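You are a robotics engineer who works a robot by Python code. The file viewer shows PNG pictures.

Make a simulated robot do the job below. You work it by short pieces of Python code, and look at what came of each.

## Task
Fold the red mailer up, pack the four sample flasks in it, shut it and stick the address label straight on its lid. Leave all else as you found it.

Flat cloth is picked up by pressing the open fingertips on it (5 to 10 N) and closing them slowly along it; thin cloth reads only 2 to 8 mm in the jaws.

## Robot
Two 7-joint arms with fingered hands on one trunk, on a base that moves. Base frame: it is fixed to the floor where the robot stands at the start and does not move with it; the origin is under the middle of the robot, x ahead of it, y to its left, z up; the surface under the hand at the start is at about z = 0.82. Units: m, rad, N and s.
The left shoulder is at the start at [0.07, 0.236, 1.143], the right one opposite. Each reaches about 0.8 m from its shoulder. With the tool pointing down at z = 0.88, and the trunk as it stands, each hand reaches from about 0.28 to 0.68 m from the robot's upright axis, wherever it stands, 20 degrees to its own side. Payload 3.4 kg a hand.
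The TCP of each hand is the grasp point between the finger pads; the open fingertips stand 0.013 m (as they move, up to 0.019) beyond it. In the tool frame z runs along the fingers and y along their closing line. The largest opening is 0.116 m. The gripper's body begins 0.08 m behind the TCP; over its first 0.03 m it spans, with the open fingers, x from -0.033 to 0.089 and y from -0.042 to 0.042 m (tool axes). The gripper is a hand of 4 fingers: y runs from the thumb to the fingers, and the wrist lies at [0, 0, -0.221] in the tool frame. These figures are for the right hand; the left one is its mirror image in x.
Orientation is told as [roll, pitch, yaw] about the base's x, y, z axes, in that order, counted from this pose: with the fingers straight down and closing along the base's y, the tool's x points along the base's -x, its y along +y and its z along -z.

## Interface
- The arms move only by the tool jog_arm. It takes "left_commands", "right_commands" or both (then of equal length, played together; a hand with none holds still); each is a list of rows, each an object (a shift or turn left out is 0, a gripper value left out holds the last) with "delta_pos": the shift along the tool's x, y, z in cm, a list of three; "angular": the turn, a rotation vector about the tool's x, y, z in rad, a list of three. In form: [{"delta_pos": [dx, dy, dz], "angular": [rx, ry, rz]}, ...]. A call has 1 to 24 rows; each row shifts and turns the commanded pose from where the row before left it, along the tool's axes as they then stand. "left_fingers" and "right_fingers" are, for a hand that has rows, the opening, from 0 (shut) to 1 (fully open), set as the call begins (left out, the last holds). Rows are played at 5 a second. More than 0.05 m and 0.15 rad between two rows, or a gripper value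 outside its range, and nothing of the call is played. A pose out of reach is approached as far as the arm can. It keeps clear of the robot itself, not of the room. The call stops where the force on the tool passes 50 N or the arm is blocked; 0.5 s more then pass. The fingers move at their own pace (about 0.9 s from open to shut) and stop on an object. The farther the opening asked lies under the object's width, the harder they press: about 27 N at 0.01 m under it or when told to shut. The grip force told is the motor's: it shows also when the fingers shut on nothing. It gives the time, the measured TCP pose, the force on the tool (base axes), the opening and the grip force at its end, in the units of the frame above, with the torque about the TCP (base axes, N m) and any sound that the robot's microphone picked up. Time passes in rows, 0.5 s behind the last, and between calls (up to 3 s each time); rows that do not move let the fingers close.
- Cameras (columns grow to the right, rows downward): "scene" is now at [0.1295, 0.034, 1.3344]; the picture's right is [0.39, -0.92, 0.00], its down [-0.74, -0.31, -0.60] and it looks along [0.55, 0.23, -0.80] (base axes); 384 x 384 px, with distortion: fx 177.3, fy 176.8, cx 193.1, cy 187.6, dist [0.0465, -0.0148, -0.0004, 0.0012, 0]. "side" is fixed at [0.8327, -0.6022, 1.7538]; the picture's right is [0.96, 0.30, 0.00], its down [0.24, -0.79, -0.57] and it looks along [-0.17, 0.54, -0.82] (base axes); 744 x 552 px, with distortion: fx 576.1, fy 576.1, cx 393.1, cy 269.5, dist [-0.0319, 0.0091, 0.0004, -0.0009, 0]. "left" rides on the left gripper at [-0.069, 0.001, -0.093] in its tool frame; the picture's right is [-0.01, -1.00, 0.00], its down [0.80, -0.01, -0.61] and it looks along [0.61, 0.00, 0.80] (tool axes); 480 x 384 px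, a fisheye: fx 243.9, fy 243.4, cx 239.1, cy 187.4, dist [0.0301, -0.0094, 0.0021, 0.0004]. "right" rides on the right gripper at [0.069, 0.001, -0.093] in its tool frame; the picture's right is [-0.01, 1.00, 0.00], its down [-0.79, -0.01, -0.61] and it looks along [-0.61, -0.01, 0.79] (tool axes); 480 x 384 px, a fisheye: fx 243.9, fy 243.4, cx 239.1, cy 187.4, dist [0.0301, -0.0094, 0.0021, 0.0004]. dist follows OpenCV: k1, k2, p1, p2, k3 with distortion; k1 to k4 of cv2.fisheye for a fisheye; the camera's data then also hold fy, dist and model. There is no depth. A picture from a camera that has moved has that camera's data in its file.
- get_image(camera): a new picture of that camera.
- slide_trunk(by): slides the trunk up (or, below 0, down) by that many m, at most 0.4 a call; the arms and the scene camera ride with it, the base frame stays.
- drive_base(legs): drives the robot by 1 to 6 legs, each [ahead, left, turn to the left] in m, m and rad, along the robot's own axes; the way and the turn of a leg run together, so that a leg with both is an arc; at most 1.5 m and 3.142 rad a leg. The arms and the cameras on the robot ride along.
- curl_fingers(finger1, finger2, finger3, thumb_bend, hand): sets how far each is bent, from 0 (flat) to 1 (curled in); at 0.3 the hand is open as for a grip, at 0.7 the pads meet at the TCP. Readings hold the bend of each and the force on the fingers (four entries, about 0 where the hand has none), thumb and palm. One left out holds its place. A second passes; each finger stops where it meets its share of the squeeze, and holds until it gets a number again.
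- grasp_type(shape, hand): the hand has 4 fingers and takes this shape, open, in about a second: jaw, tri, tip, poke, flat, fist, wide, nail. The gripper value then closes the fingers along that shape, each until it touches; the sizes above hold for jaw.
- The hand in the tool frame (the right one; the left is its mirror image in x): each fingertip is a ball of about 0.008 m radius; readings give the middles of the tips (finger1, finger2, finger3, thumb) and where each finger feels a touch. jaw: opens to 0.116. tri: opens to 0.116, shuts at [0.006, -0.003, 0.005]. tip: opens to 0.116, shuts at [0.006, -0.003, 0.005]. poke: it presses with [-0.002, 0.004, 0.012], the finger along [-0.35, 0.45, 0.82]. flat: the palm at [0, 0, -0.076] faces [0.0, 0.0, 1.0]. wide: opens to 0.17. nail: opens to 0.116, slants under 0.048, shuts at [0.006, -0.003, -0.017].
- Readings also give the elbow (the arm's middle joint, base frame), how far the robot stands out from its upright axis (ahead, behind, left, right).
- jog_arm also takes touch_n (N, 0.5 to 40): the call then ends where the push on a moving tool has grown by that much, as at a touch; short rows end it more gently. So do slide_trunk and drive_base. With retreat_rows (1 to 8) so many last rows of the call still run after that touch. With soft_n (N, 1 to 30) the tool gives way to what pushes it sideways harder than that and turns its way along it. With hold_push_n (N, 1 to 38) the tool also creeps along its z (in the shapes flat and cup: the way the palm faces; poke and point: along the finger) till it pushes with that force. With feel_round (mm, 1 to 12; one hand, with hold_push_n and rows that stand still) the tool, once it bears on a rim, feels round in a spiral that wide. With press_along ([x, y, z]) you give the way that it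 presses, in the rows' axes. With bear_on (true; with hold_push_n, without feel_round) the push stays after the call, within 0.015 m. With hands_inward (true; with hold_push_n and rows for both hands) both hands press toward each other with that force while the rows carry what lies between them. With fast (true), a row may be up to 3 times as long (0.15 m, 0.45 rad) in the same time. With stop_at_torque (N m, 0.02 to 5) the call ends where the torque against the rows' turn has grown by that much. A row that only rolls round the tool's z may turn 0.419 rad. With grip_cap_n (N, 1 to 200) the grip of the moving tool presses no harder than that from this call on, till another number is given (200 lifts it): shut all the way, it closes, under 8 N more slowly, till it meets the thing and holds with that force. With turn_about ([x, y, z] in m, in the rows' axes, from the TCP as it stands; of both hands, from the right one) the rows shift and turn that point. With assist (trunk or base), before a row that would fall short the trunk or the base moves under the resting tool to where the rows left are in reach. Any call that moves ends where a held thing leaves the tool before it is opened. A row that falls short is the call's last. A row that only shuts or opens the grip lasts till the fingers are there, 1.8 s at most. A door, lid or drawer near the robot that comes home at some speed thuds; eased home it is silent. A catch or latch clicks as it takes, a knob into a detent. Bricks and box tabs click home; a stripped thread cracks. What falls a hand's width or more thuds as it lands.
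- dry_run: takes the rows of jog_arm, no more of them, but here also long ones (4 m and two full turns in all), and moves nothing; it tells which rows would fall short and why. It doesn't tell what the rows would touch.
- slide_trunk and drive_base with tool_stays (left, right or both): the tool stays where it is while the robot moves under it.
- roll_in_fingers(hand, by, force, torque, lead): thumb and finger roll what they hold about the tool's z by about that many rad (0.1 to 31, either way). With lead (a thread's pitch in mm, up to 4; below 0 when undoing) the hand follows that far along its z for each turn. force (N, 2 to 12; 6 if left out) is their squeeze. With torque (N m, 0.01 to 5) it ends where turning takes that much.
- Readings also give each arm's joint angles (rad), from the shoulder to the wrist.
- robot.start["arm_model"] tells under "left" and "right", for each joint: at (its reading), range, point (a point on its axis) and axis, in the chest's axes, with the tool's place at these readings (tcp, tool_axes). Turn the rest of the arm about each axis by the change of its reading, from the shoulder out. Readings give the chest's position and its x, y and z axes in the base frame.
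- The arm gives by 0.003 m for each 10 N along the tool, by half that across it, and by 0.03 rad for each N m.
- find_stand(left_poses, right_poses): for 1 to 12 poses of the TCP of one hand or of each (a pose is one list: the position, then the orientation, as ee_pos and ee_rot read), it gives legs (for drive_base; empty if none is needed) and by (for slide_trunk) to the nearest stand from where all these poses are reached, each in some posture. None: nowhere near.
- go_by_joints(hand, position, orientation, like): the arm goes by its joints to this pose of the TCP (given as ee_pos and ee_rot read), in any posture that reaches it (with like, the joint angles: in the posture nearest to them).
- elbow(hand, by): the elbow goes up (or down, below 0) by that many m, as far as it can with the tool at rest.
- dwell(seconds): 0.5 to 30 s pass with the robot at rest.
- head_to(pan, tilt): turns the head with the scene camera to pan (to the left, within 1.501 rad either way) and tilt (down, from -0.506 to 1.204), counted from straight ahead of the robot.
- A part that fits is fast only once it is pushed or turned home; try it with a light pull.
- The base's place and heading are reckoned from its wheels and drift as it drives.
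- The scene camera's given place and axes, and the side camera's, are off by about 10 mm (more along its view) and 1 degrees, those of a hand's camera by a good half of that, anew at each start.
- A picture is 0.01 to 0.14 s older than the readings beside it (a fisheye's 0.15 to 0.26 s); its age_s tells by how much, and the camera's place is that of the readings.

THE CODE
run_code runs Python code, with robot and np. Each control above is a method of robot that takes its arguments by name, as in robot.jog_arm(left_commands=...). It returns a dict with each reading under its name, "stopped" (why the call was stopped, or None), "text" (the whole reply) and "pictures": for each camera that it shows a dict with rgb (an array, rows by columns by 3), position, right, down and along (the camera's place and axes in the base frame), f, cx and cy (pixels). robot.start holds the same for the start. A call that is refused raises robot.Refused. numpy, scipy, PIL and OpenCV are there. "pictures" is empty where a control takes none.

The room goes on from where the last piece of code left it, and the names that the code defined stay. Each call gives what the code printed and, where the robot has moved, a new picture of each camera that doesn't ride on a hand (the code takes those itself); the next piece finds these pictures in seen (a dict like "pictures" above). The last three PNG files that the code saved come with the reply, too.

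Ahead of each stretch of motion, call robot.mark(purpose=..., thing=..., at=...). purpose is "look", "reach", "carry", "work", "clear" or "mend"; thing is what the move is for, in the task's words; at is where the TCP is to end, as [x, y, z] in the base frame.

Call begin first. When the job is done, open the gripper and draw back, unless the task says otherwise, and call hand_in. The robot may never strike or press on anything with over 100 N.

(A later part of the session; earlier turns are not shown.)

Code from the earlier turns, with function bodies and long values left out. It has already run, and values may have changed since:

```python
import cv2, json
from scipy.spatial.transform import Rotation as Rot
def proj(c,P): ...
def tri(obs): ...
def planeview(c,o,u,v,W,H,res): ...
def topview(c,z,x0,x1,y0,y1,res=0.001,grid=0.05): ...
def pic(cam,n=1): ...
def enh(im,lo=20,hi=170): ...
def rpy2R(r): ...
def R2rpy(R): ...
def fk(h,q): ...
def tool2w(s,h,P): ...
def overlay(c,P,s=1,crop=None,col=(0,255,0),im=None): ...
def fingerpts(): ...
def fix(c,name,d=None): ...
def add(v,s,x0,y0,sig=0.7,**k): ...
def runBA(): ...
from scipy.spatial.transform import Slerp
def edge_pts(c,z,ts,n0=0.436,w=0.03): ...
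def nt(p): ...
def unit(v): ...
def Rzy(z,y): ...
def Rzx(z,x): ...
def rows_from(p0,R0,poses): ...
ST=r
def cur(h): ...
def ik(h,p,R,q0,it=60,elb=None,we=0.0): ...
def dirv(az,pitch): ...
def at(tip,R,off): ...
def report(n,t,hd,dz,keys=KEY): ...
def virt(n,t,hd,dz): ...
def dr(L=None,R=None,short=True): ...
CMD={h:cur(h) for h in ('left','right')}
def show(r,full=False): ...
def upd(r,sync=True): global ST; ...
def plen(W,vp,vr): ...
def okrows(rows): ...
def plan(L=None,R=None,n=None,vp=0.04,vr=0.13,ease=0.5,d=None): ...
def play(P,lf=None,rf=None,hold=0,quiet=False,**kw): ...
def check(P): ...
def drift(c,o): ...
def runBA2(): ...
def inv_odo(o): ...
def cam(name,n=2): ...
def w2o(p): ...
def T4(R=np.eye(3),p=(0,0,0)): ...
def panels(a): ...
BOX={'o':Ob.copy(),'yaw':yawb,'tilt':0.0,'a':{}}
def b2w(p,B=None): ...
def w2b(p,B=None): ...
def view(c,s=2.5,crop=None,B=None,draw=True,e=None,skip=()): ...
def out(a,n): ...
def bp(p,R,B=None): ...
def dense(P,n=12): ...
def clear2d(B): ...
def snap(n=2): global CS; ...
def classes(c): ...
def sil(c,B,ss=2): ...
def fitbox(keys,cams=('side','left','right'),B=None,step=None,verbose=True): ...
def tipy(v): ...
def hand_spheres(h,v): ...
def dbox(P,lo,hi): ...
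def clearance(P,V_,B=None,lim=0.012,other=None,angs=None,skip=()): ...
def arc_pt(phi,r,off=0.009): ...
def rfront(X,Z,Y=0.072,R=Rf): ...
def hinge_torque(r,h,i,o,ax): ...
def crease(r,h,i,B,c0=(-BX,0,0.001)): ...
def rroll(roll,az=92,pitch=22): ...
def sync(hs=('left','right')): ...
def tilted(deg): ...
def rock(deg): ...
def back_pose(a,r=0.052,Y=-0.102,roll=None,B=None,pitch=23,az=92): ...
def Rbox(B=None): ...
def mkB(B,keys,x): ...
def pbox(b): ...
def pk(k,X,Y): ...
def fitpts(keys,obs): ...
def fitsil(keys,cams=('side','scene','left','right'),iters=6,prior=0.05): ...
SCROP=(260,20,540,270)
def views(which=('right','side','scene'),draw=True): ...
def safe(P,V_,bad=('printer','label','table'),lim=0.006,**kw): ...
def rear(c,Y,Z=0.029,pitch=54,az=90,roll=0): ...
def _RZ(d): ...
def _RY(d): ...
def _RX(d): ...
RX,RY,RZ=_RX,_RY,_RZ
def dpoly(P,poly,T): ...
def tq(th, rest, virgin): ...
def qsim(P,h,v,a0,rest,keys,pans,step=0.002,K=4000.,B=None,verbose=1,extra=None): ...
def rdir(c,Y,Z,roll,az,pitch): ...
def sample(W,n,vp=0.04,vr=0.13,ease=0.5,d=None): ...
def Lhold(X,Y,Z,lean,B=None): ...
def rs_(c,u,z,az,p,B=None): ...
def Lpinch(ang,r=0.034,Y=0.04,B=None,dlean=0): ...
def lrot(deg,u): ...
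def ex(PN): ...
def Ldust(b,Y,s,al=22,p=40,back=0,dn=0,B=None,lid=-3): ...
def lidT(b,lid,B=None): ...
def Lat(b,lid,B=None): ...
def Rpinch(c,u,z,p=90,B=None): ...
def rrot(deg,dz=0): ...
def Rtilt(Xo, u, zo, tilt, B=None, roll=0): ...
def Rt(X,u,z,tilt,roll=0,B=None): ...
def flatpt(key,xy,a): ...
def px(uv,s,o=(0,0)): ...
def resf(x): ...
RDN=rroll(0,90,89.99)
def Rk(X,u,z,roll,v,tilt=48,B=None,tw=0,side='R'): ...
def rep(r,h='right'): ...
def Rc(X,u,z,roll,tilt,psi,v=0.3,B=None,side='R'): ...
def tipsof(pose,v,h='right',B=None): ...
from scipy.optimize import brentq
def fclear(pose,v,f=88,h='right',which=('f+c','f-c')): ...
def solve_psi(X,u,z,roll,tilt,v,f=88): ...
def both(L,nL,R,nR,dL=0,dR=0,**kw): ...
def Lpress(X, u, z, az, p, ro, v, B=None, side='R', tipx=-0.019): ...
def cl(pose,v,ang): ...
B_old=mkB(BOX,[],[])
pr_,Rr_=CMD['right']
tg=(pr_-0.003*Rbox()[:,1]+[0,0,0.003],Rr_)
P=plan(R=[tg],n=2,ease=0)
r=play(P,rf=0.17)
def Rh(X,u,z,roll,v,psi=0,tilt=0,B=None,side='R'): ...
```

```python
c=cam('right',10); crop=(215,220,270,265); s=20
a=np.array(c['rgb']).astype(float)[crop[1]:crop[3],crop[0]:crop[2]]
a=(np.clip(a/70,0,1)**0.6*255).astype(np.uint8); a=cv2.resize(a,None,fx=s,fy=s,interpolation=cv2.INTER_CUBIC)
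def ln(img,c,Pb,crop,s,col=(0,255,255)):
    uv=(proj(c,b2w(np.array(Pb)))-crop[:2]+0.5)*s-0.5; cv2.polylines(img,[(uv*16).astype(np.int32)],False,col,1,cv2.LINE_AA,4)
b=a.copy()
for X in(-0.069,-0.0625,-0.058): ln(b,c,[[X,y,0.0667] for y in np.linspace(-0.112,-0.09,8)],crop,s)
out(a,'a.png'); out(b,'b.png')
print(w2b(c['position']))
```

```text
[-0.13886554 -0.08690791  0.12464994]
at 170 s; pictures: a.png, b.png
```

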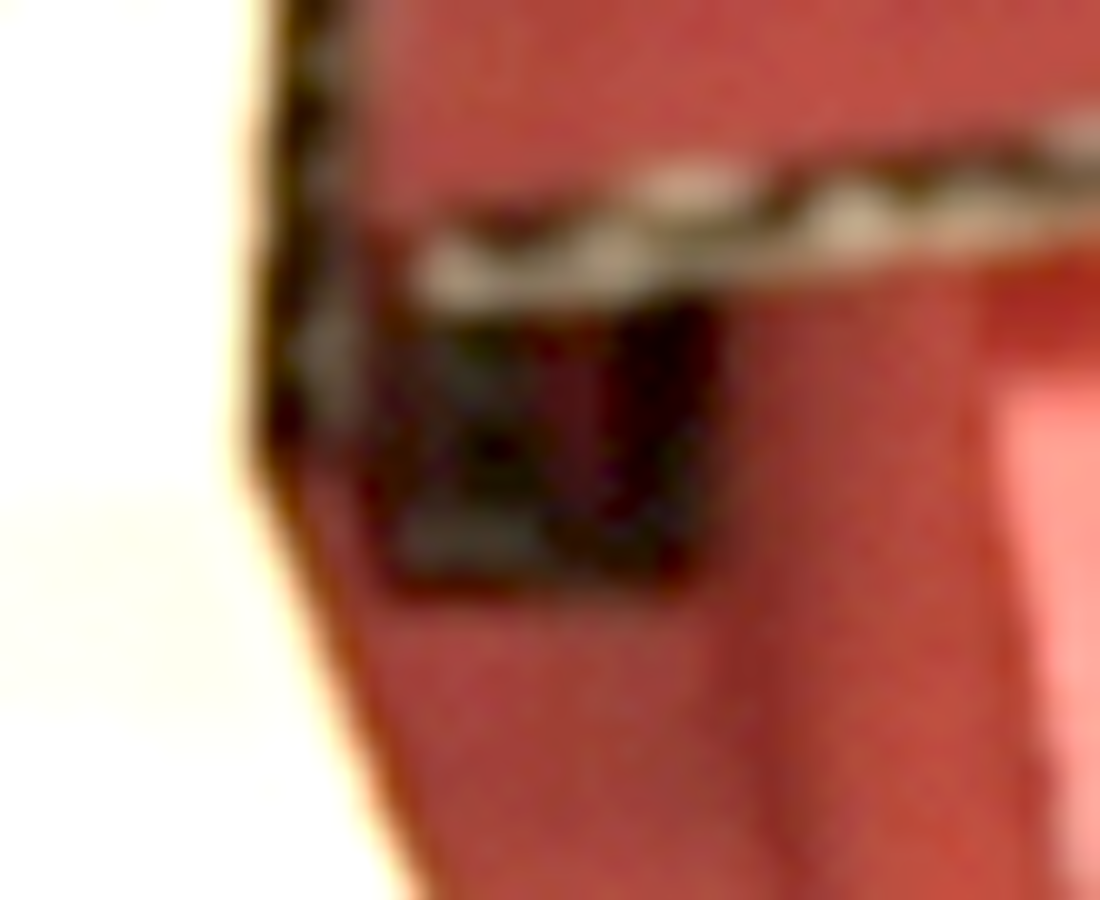

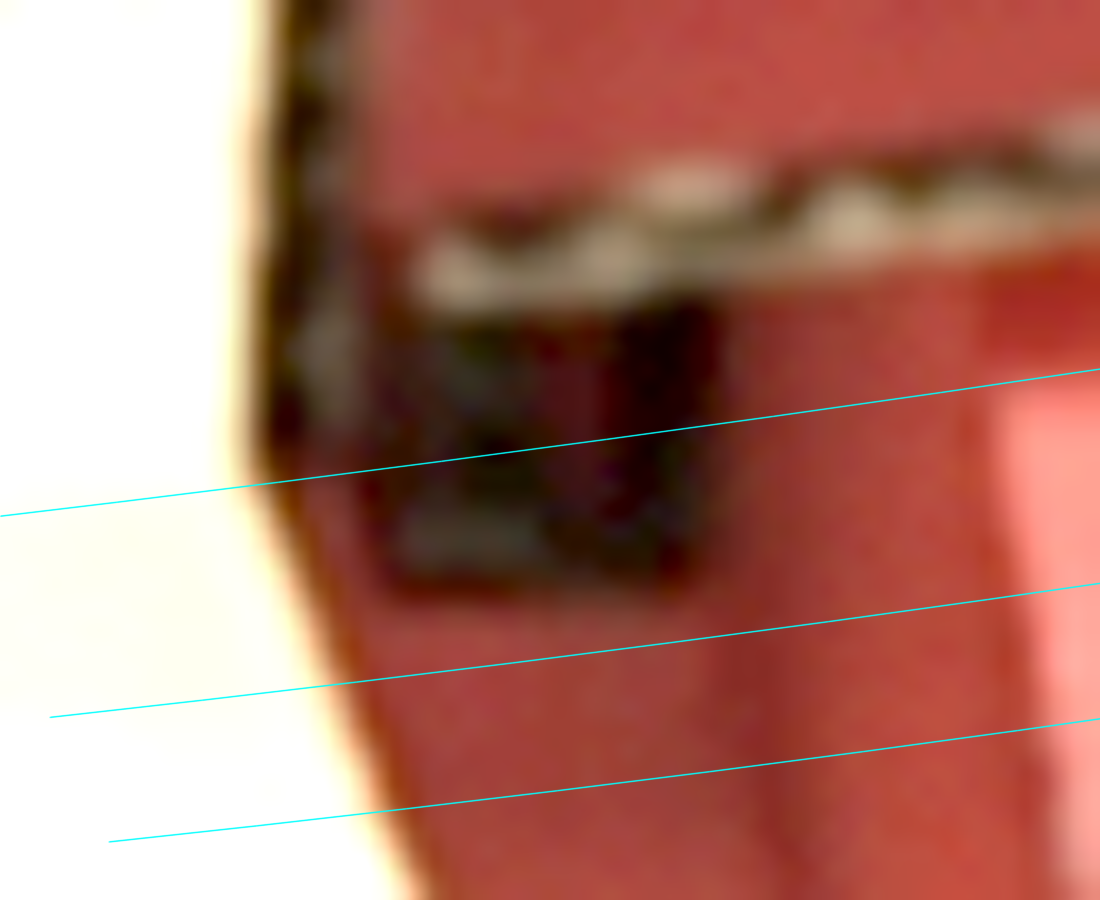

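```python
def hs2(vi,vo,h='right'):
    ci,rr,nm=hand_spheres(h,vi); co,_,_=hand_spheres(h,vo); m=np.array([n.startswith('f-') for n in nm]); return np.where(m[:,None],co,ci),rr,nm
def densef(c,rr,nm,key):
    i=[k for k,n in enumerate(nm) if n.startswith(key)]; t=np.linspace(0,len(i)-1,60)
    return np.stack([np.interp(t,range(len(i)),c[i,j]) for j in range(3)],1),np.interp(t,range(len(i)),rr[i])
PN=panels(dict(BOX['a'],b=89,lid=3,f=88,sR=88))
def hook(ro,ti,ps,vi):
    R=RZ(ps)@RX(ro)@RY(-ti)@RDN
    c,rr,nm=hs2(vi,0.1); F2,r2=densef(c,rr,nm,'f+o'); F1,r1=densef(c,rr,nm,'f+c'); F2=F2@R.T; F1=F1@R.T
    p=np.array([0,-0.0925,0.05])-F2[-1]
    def top(z):
        W=F2[:27]+p+[0,0,z]; return (np.hypot(np.maximum(W[:,1]+0.0996,0),np.maximum(W[:,2]-0.0667,0))-r2[:27]).min()
    try: z=brentq(top,-0.05,0.03)
    except: return None
    p=p+[0,0,z]; W=F2+p; dl=(np.hypot(np.maximum(W[27:55,1]+0.0996,0),np.maximum(W[27:55,2]-0.0667,0))-r2[27:55]).min()
    W1=F1+p; ok=(W1[:,2]<0.0655+0.003)&(W1[:,1]>-0.108); p[0]+=-0.0695-(W1[ok,0]+r1[ok]).max()
    y=R[:,1]; t3=p+R@np.array([-0.019,0,0.005]); s=(t3[1]+0.1148)/y[1]; vo=(s-0.008)/0.058
    c,rr,nm=hs2(vi,vo); W=p+c@R.T; o={'table':((W[:,2]-rr)[W[:,0]>-0.065]).min(),'link':dl}
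    m=np.array([n.startswith('f+o') for n in nm]); o['f2-front']=(dpoly(W[m],*PN['f'])-rr[m]).min()
    for k in('lid','dR'): o[k]=(dpoly(W,*PN[k])-rr).min()
    k=np.argmin(np.hypot(np.maximum(F2[:27,1]+p[1]+0.0996,0),np.maximum(F2[:27,2]+p[2]-0.0667,0))-r2[:27])
    return p,R,vo,o,(F2[k]+p),F2[-1]+p,W[[i for i,n in enumerate(nm) if n=='f-otip'][0]]
for ro,ti,ps,vi in[(35,0,0,.085),(35,-20,0,.085),(35,-30,0,.085),(30,-30,0,.085),(35,-30,-10,.085),(35,-30,10,.085),(35,-40,0,.085),(35,-40,-15,.085),(40,-30,0,0.0),(42,-25,0,-0.05)]:
    x=hook(ro,ti,ps,vi)
    if x: print((ro,ti,ps,vi),'vo %.2f'%x[2],{k:round(float(v)*1000,1) for k,v in x[3].items()},'contact',(x[4]*1000).round(),'tip2',(x[5]*1000).round(),'tip3',(x[6]*1000).round())
```

```text
(35, 0, 0, 0.085) vo 0.11 {'table': 0.3, 'link': -0.5, 'f2-front': 14.5, 'lid': 95.8, 'dR': 73.7} contact [-42. -93.  76.] tip2 [-42. -92.  24.] tip3 [ -42. -115.    8.]
(35, -20, 0, 0.085) vo 0.11 {'table': 1.7, 'link': -0.3, 'f2-front': 5.3, 'lid': 72.1, 'dR': 36.1} contact [-37. -93.  77.] tip2 [-53. -92.  25.] tip3 [ -53. -115.   10.]
(35, -30, 0, 0.085) vo 0.11 {'table': 3.4, 'link': -0.0, 'f2-front': 1.2, 'lid': 59.6, 'dR': 11.6} contact [-32. -94.  77.] tip2 [-57. -92.  27.] tip3 [ -57. -115.   11.]
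(30, -30, 0, 0.085) vo 0.08 {'table': 3.1, 'link': 0.5, 'f2-front': -0.2, 'lid': 49.8, 'dR': 2.2} contact [-32. -93.  76.] tip2 [-58. -92.  24.] tip3 [ -58. -115.   11.]
(35, -30, -10, 0.085) vo 0.12 {'table': 5.2, 'link': -0.5, 'f2-front': 3.3, 'lid': 71.7, 'dR': 33.9} contact [-32. -95.  78.] tip2 [-55. -92.  29.] tip3 [ -59. -115.   13.]
(35, -30, 10, 0.085) vo 0.12 {'table': 0.2, 'link': 0.4, 'f2-front': -1.5, 'lid': 43.0, 'dR': -10.6} contact [-33. -92.  76.] tip2 [-59. -92.  24.] tip3 [ -55. -115.    8.]
(35, -40, 0, 0.085) vo 0.11 {'table': 5.8, 'link': 0.3, 'f2-front': -2.3, 'lid': 47.1, 'dR': -5.9} contact [-27. -94.  77.] tip2 [-60. -92.  29.] tip3 [ -60. -115.   14.]
(35, -40, -15, 0.085) vo 0.13 {'table': 9.0, 'link': -0.7, 'f2-front': 2.1, 'lid': 64.1, 'dR': 26.9} contact [-28. -95.  77.] tip2 [-56. -92.  33.] tip3 [ -62. -115.   17.]
(40, -30, 0, 0.0) vo 0.23 {'table': -0.3, 'link': -0.2, 'f2-front': 1.4, 'lid': 60.5, 'dR': 18.7} contact [-33. -94.  77.] tip2 [-56. -92.  26.] tip3 [ -56. -115.    8.]
(42, -25, 0, -0.05) vo 0.29 {'table': -4.5, 'link': -0.3, 'f2-front': 2.8, 'lid': 67.6, 'dR': 32.2} contact [-35. -95.  78.] tip2 [-55. -92.  24.] tip3 [ -55. -115.    3.]
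at 170 s; pictures: none, as the robot has not moved
```

```python
pl_,Rl_=cur('left'); dn=(Rl_.T@np.array([0,0,-1.])); iy=Rl_.T@Rbox()[:,1]
robot.mark(purpose='work',thing='red mailer (press the right wall home)',at=list(map(float,pl_-[0,0,0.003])))
rows=[{'delta_pos':list(map(float,iy*0.05))}]*2+[{'delta_pos':[0,0,0]}]*3
r=upd(robot.jog_arm(left_commands=rows,hold_push_n=38,press_along=list(map(float,dn))),False); CMD['left']=cur('left')
show(r); rep(r,'left'); rep(r)
snap(4); out(view(CS['left'],10,(260,0,350,180),e=(0,130),draw=False).transpose(1,0,2)[::-1].copy(),'a.png'); out(view(CS['right'],6,(170,110,330,350),e=(0,120),draw=False),'c.png')
def stripend(crop=(215,220,270,265),s=20):
    a=np.array(CS['right']['rgb']).astype(float)[crop[1]:crop[3],crop[0]:crop[2]]
    return cv2.resize((np.clip(a/70,0,1)**0.6*255).astype(np.uint8),None,fx=s,fy=s,interpolation=cv2.INTER_CUBIC)
out(stripend(),'b.png')
```

```text
t: 171.9
left_ee_pos: [0.4757, 0.2849, 0.8647]
left_ee_rot: [0.973, -0.009, -2.736]
left_wrist_force: [-0.4, 2.3, 32.7]
left_mean force: [-0.22, 1.46, 32.31]
left_finger_gap: 0.038
left_grasp_force: 0.1
left_finger forces: [37.6, 0.1, 0.0, 0.0, 0.1, 0.0]
left_touch: [[-0.0163, 0.0367, 0.0124], -, -, -]
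left_joint angles: [0.503, 1.026, -0.812, 1.946, -1.407, 0.777, 2.279]
left_elbow: [0.1411, 0.602, 1.0105]
right_ee_pos: [0.3874, 0.2346, 0.8549]
right_ee_rot: [-0.008, -0.006, 0.022]
right_wrist_force: [-1.2, 0.0, 0.4]
right_mean force: [-0.53, -0.12, 0.33]
right_finger_gap: 0.0183
right_grasp_force: 0.1
right_finger forces: [0.5, 0.0, 0.1, 0.0, 0.0, 0.0]
right_touch: [[0.0101, 0.0422, -0.0332], -, -, -]
right_joint angles: [1.925, -0.04, -2.089, 1.7, 1.901, -1.035, 0.084]
right_elbow: [0.3895, -0.0298, 1.2229]
left joints allow a turn about the tool's z of: [5.236, -0.698]
left tips [[13.1, -95.7, 69.2], [49.0, -83.9, 60.6], [44.0, -54.4, 19.3], [7.4, -62.0, 20.6]] F [ 0.1  1.5 32.3] [0.52, 0.58, 0.58, 0.58]
right tips [[-84.9, -77.5, 27.7], [-47.0, -85.0, 28.2], [-54.4, -121.8, 28.5], [-91.3, -113.5, 27.5]] F [-0.5 -0.   0.3] [0.63, 0.63, 0.63, 0.64]
at 172 s; pictures: scene, side, a.png, c.png, b.png
```

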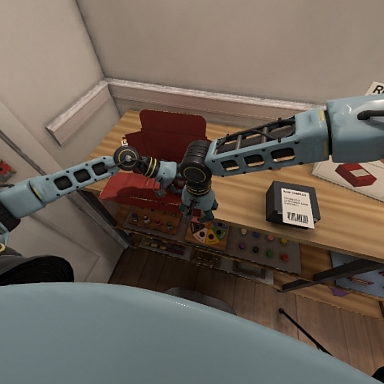

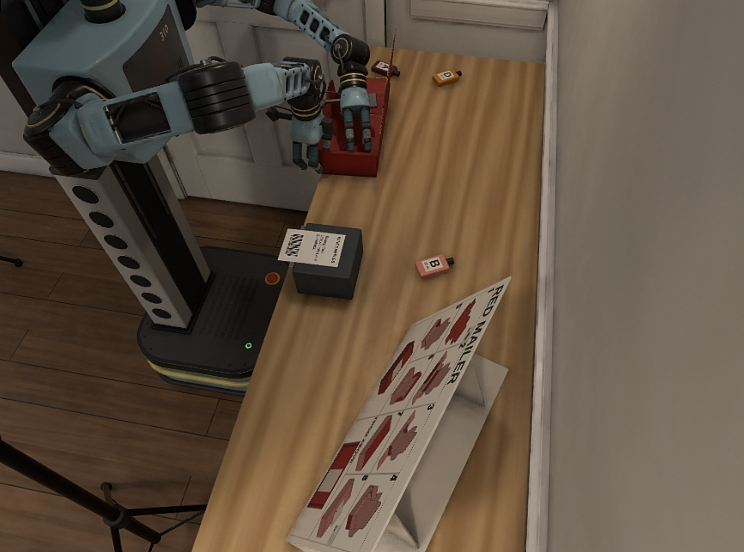

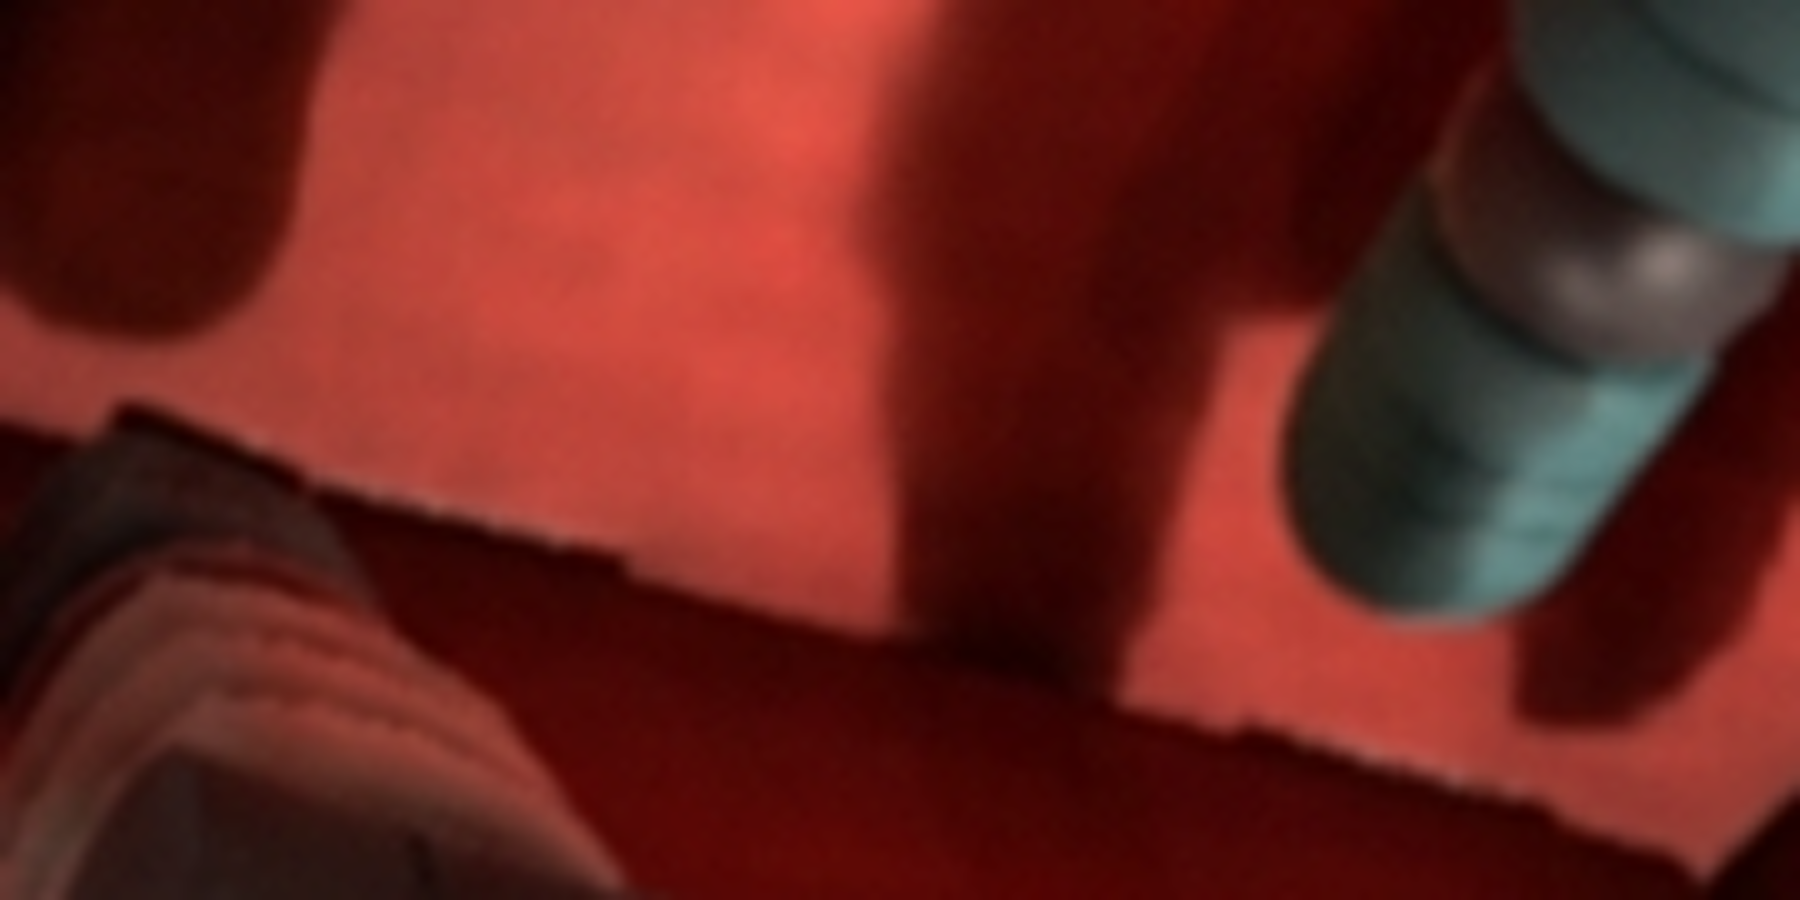

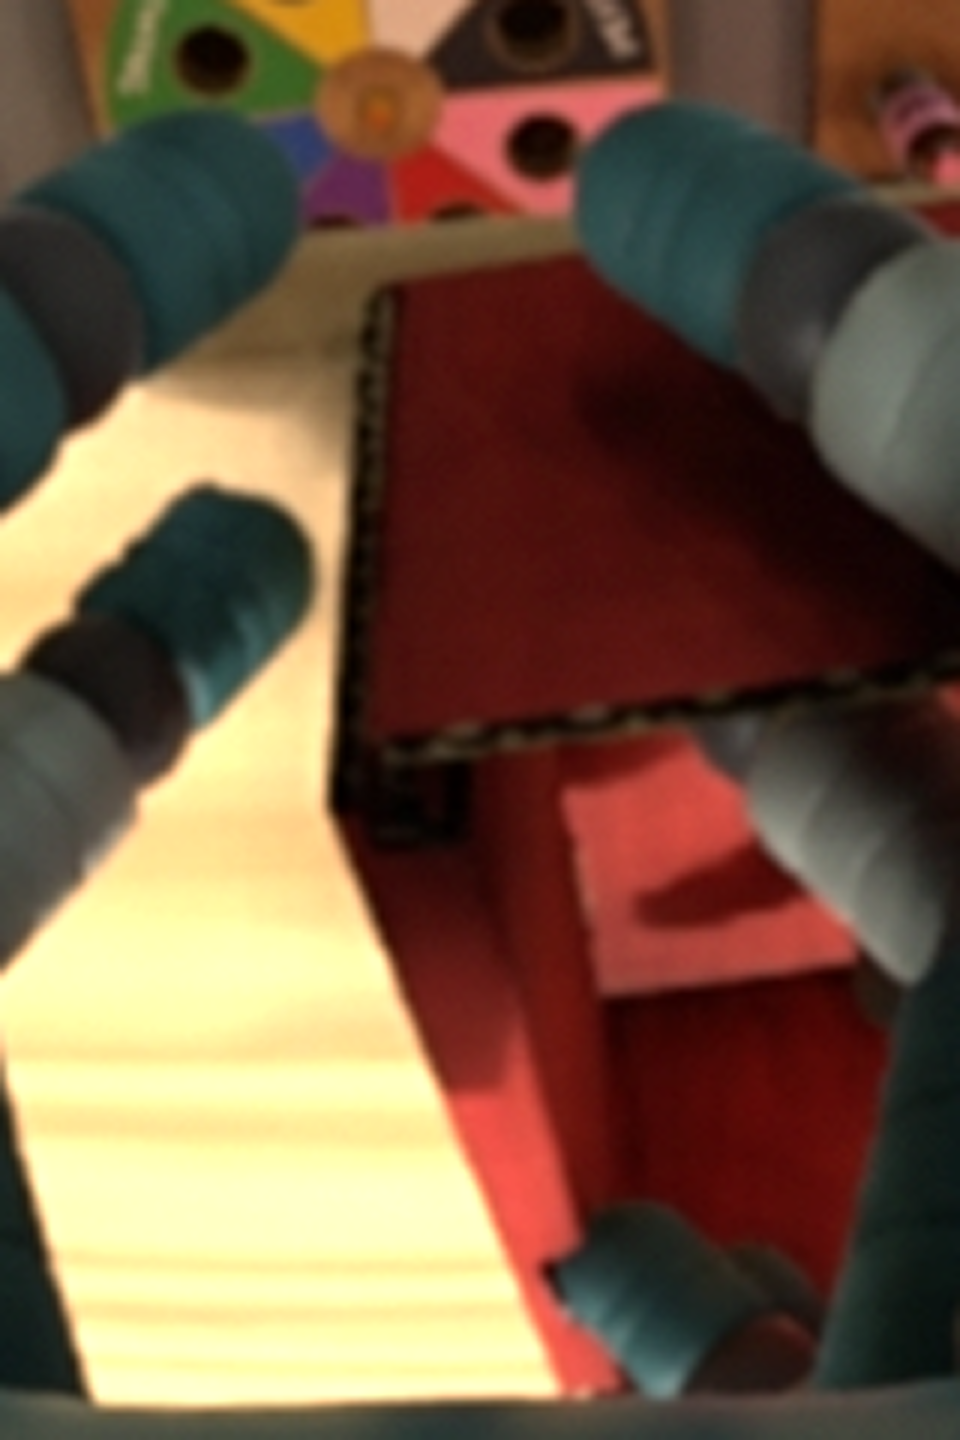

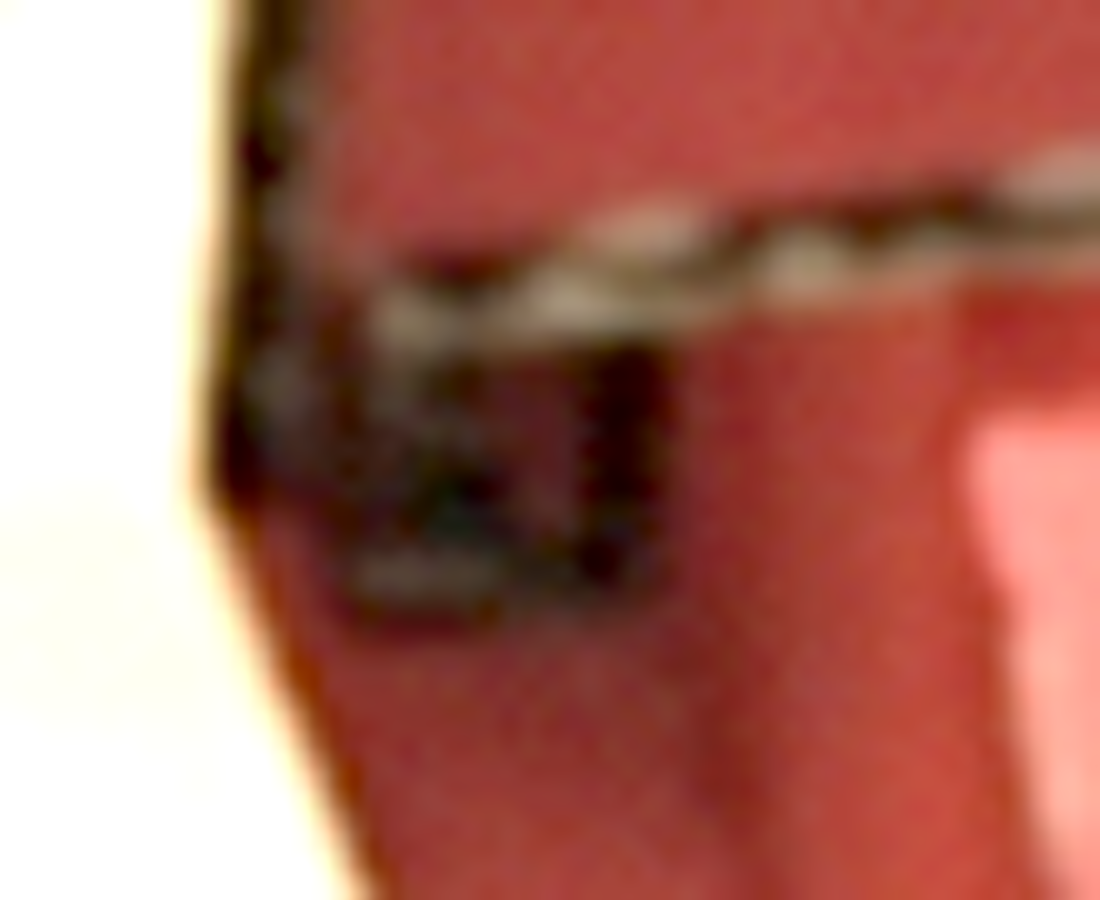

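```python
pr_,Rr_=CMD['right']
tg=(pr_-0.001*Rbox()[:,1]-[0,0,0.006],Rr_)
robot.mark(purpose='work',thing='red mailer (press the inner wall out and down)',at=list(map(float,tg[0])))
P=plan(R=[tg],n=3,ease=0); P['right']=[CMD['right']]*2+P['right']
r=play(P,rf=0.0,hold=1,grip_cap_n=16); rep(r,'left'); rep(r)
snap(4); out(view(CS['left'],10,(260,0,350,180),e=(0,130),draw=False).transpose(1,0,2)[::-1].copy(),'a.png'); out(stripend(),'b.png')
```

```text
t: 173.9
left_ee_pos: [0.4756, 0.2845, 0.8644]
left_ee_rot: [0.972, -0.009, -2.732]
left_wrist_force: [0.6, 1.7, 31.6]
left_finger_gap: 0.0381
left_grasp_force: 0.1
left_finger forces: [36.0, 0.0, 0.0, 0.0, 0.0, 0.0]
left_touch: [[-0.0169, 0.0372, 0.013], -, -, -]
left_joint angles: [0.504, 1.025, -0.813, 1.944, -1.412, 0.777, 2.283]
left_elbow: [0.1411, 0.602, 1.0105]
right_ee_pos: [0.3879, 0.2337, 0.8531]
right_ee_rot: [-0.008, -0.012, 0.026]
right_wrist_force: [-2.6, 1.3, 9.8]
right_finger_gap: 0.0005
right_grasp_force: 15.8
right_finger forces: [0.3, 18.4, 17.1, 0.1, 0.1, 0.0]
right_touch: [-, [-0.0191, 0.0057, 0.0048], [-0.0182, -0.0055, 0.0054], -]
right_joint angles: [1.922, -0.038, -2.093, 1.703, 1.89, -1.03, 0.087]
right_elbow: [0.3895, -0.0298, 1.2229]
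right joints allow a turn about the tool's z of: [2.967, -3.142]
right off plan mm [-0.1 -0.6  4.3] deg 0.8
left tips [[13.0, -96.1, 68.8], [48.8, -84.2, 60.3], [43.7, -54.7, 19.0], [7.2, -62.4, 20.3]] F [ 1.   1.5 31.6] [0.52, 0.58, 0.58, 0.58]
right tips [[-87.2, -91.0, 28.2], [-49.1, -94.6, 26.7], [-52.5, -113.8, 26.2], [-89.5, -101.4, 28.8]] F [-2.3  1.8  9.8] [0.71, 0.69, 0.69, 0.72]
at 174 s; pictures: scene, side, a.png, b.png
```

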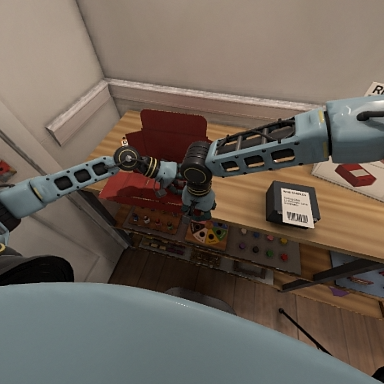

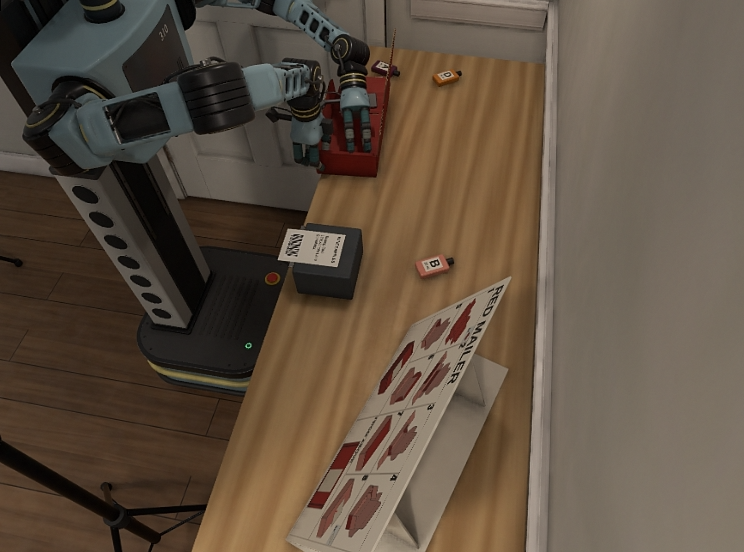

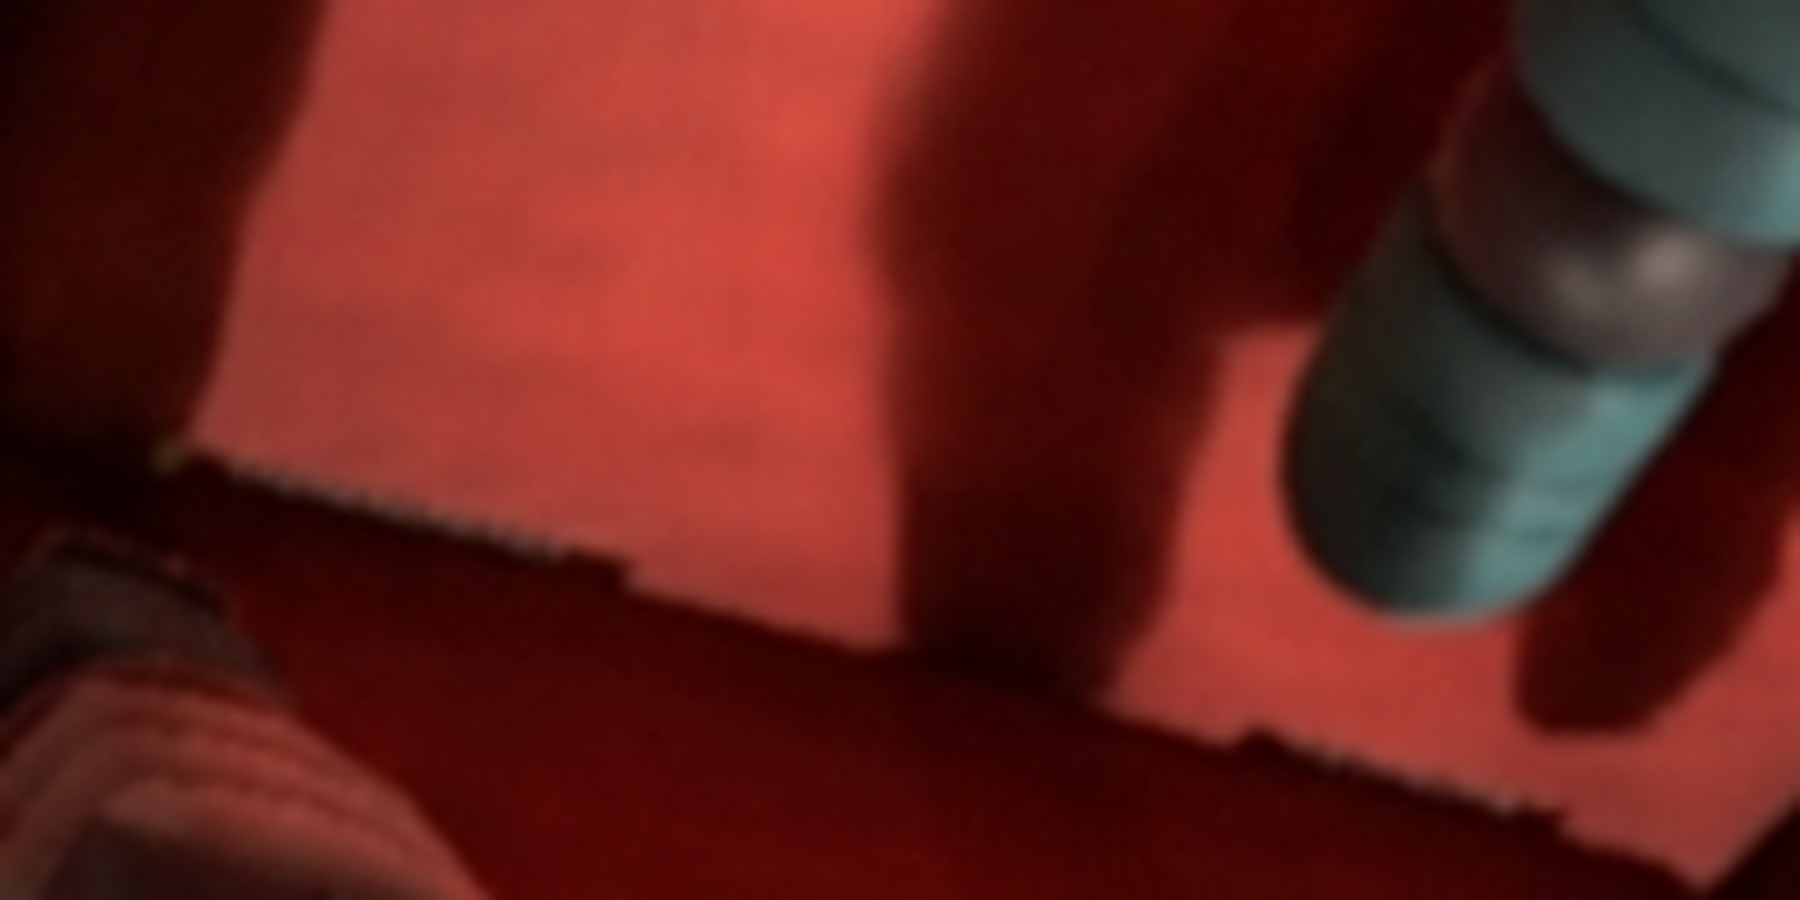

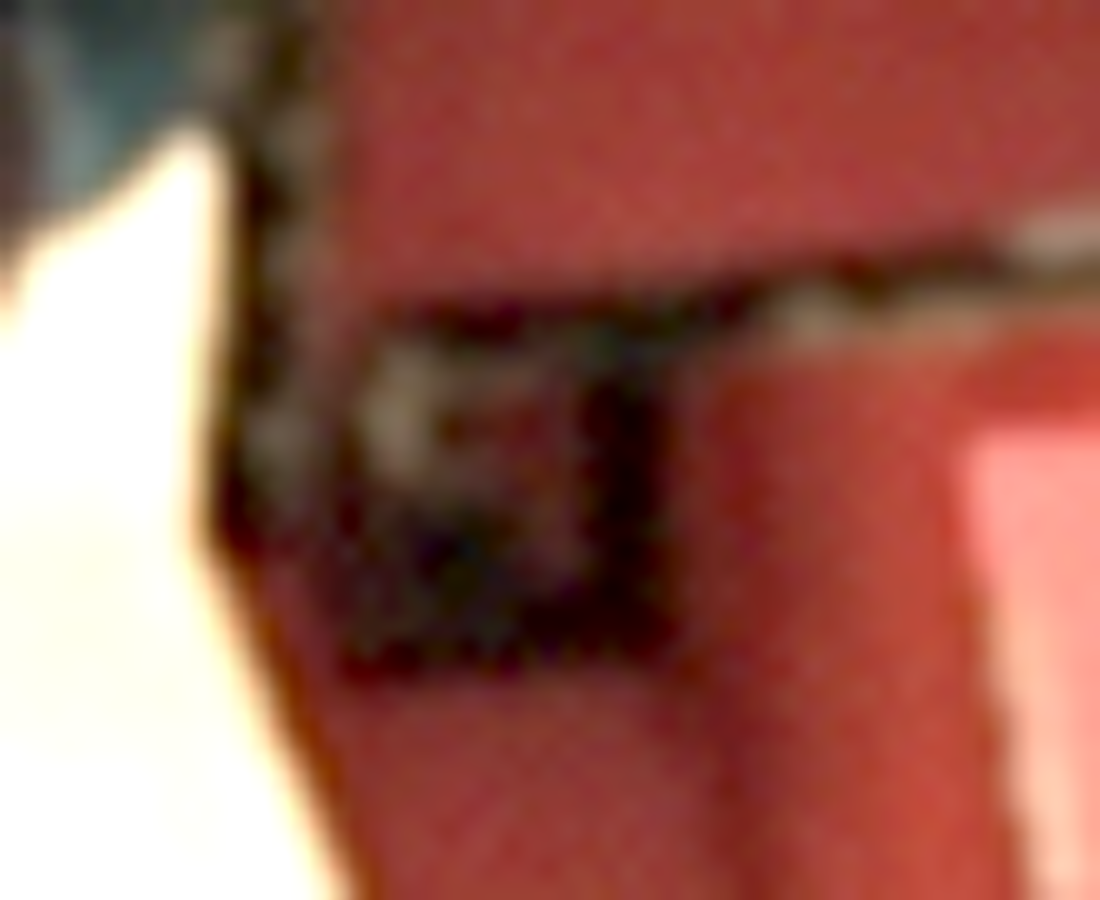

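```python
pr_,Rr_=CMD['right']
tgR=(pr_-[0,0,0.007],Rr_)
pin=Ldust(84,0.130,0.138,al=25,p=38,lid=-1.5)
pl_,Rl_=cur('left'); sl=Slerp([0,1],Rot.from_matrix([Rl_,pin[1]]))
U0=(pl_+[0,0,0.022]+0.008*Rbox()[:,1],Rl_)
U1=(b2w([0.010,-0.01,0.105]),sl(0.04).as_matrix())
U2=(b2w([0.0,0.095,0.148]),sl(0.3).as_matrix())
U3=(b2w([0.035,0.18,0.178]),sl(0.72).as_matrix())
U4=(pin[0]-0.052*pin[1][:,2],sl(0.97).as_matrix())
P=both([U0,U1,U2,U3,U4,pin],20,[tgR],5,dR=2,ease=0.4); ok=check(P)
safe({'left':P['left']},{'left':0.45,'right':0.04},angs=[dict(b=84,lid=-1.5)]*len(P['left']),show=0.012)
```

```text
20 rows: every row is in reach
{'hands': (0.0277, 2, 'f+ctip', 'palm')}
at 174 s; pictures: scene, side
```

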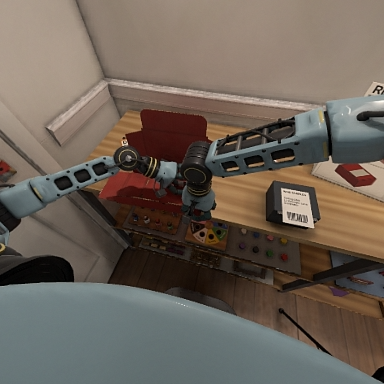

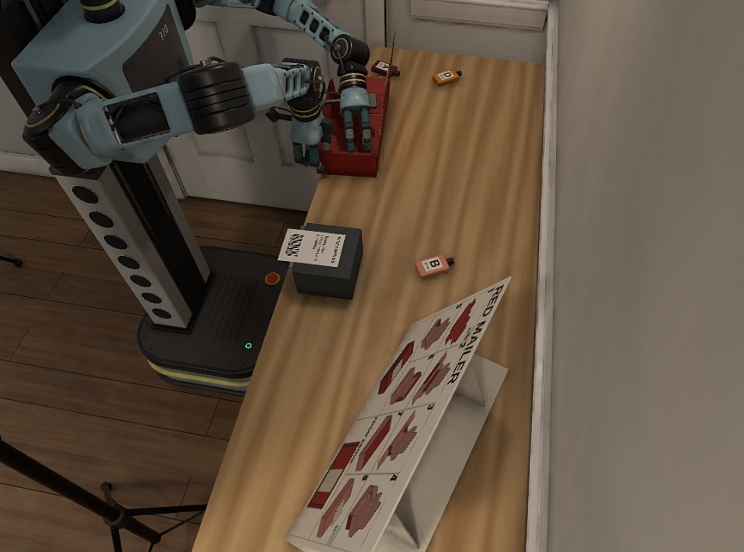

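```python
robot.mark(purpose='mend',thing='red mailer (back wall leaning on its ear)',at=list(map(float,pin[0])))
r=play(P,lf=0.45,rf=0.0,grip_cap_n=8); rep(r)
snap(3); BOX['a'].update(b=84,lid=-1.5,f=88); fitsil(['x','y','yaw','b','lid']); rep(r)
out(view(CS['side'],5,SCROP,e=(0,150)),'a.png'); out(view(CS['left'],2,e=(0,150)),'b.png'); out(view(CS['right'],6,(170,110,330,350),e=(0,120),draw=False),'c.png')
```

```text
t: 178.5
left_ee_pos: [0.482, 0.4908, 0.959]
left_ee_rot: [-0.143, 0.799, 1.938]
left_wrist_force: [-0.7, 0.7, 0.0]
left_finger_gap: 0.0522
left_grasp_force: 0.0
left_finger forces: [0.0, 0.0, 0.0, 0.0, 0.0, 0.1]
left_joint angles: [0.571, 1.426, -0.579, 1.772, -1.031, 1.089, 0.421]
left_elbow: [0.0899, 0.6432, 1.1084]
right_ee_pos: [0.3893, 0.2352, 0.8463]
right_ee_rot: [-0.008, -0.014, 0.023]
right_wrist_force: [-1.5, 0.0, 14.6]
right_finger_gap: 0.0013
right_grasp_force: 8.1
right_finger forces: [0.4, 12.6, 11.7, 0.0, 0.1, 0.0]
right_touch: [[0.0095, 0.0375, -0.0396], [-0.0184, 0.005, 0.0045], [-0.0177, -0.0048, 0.0045], -]
right_joint angles: [1.915, -0.045, -2.1, 1.705, 1.876, -1.019, 0.099]
right_elbow: [0.3876, -0.028, 1.2218]
left joints allow a turn about the tool's z of: [3.491, -2.618]
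right joints allow a turn about the tool's z of: [2.967, -3.142]
left off plan mm [-2.4 -3.7 -4.1] deg 2.9
right off plan mm [1.3 0.9 4.5] deg 0.9
right tips [[-85.9, -90.3, 20.2], [-46.4, -92.7, 20.9], [-51.0, -112.6, 20.5], [-88.1, -100.7, 20.4]] F [-1.5  0.3 14.6] [0.71, 0.69, 0.69, 0.72]
box n,t [0.4742 0.2943] dz 0.0005 yaw rel 3.3 tilt 0.0 roll 0.0 {'f': 88.0, 'efL': 0.0, 'efR': 90.0, 'b': 85.5, 'lid': -3.2, 'ebR': 90.0, 'tuck': 0.0, 'oR': 90.0, 'sR': 85.0, 'iR': 180.0, 'dL': 0.0}
{'side': 55, 'scene': 158, 'left': 158, 'right': 7} rms 1.48
right tips [[-83.9, -96.1, 20.2], [-44.4, -96.9, 20.9], [-48.1, -117.0, 20.5], [-85.7, -106.5, 20.4]] F [-1.5  0.3 14.6] [0.71, 0.69, 0.69, 0.72]
at 178 s; pictures: scene, side, a.png, b.png, c.png
```

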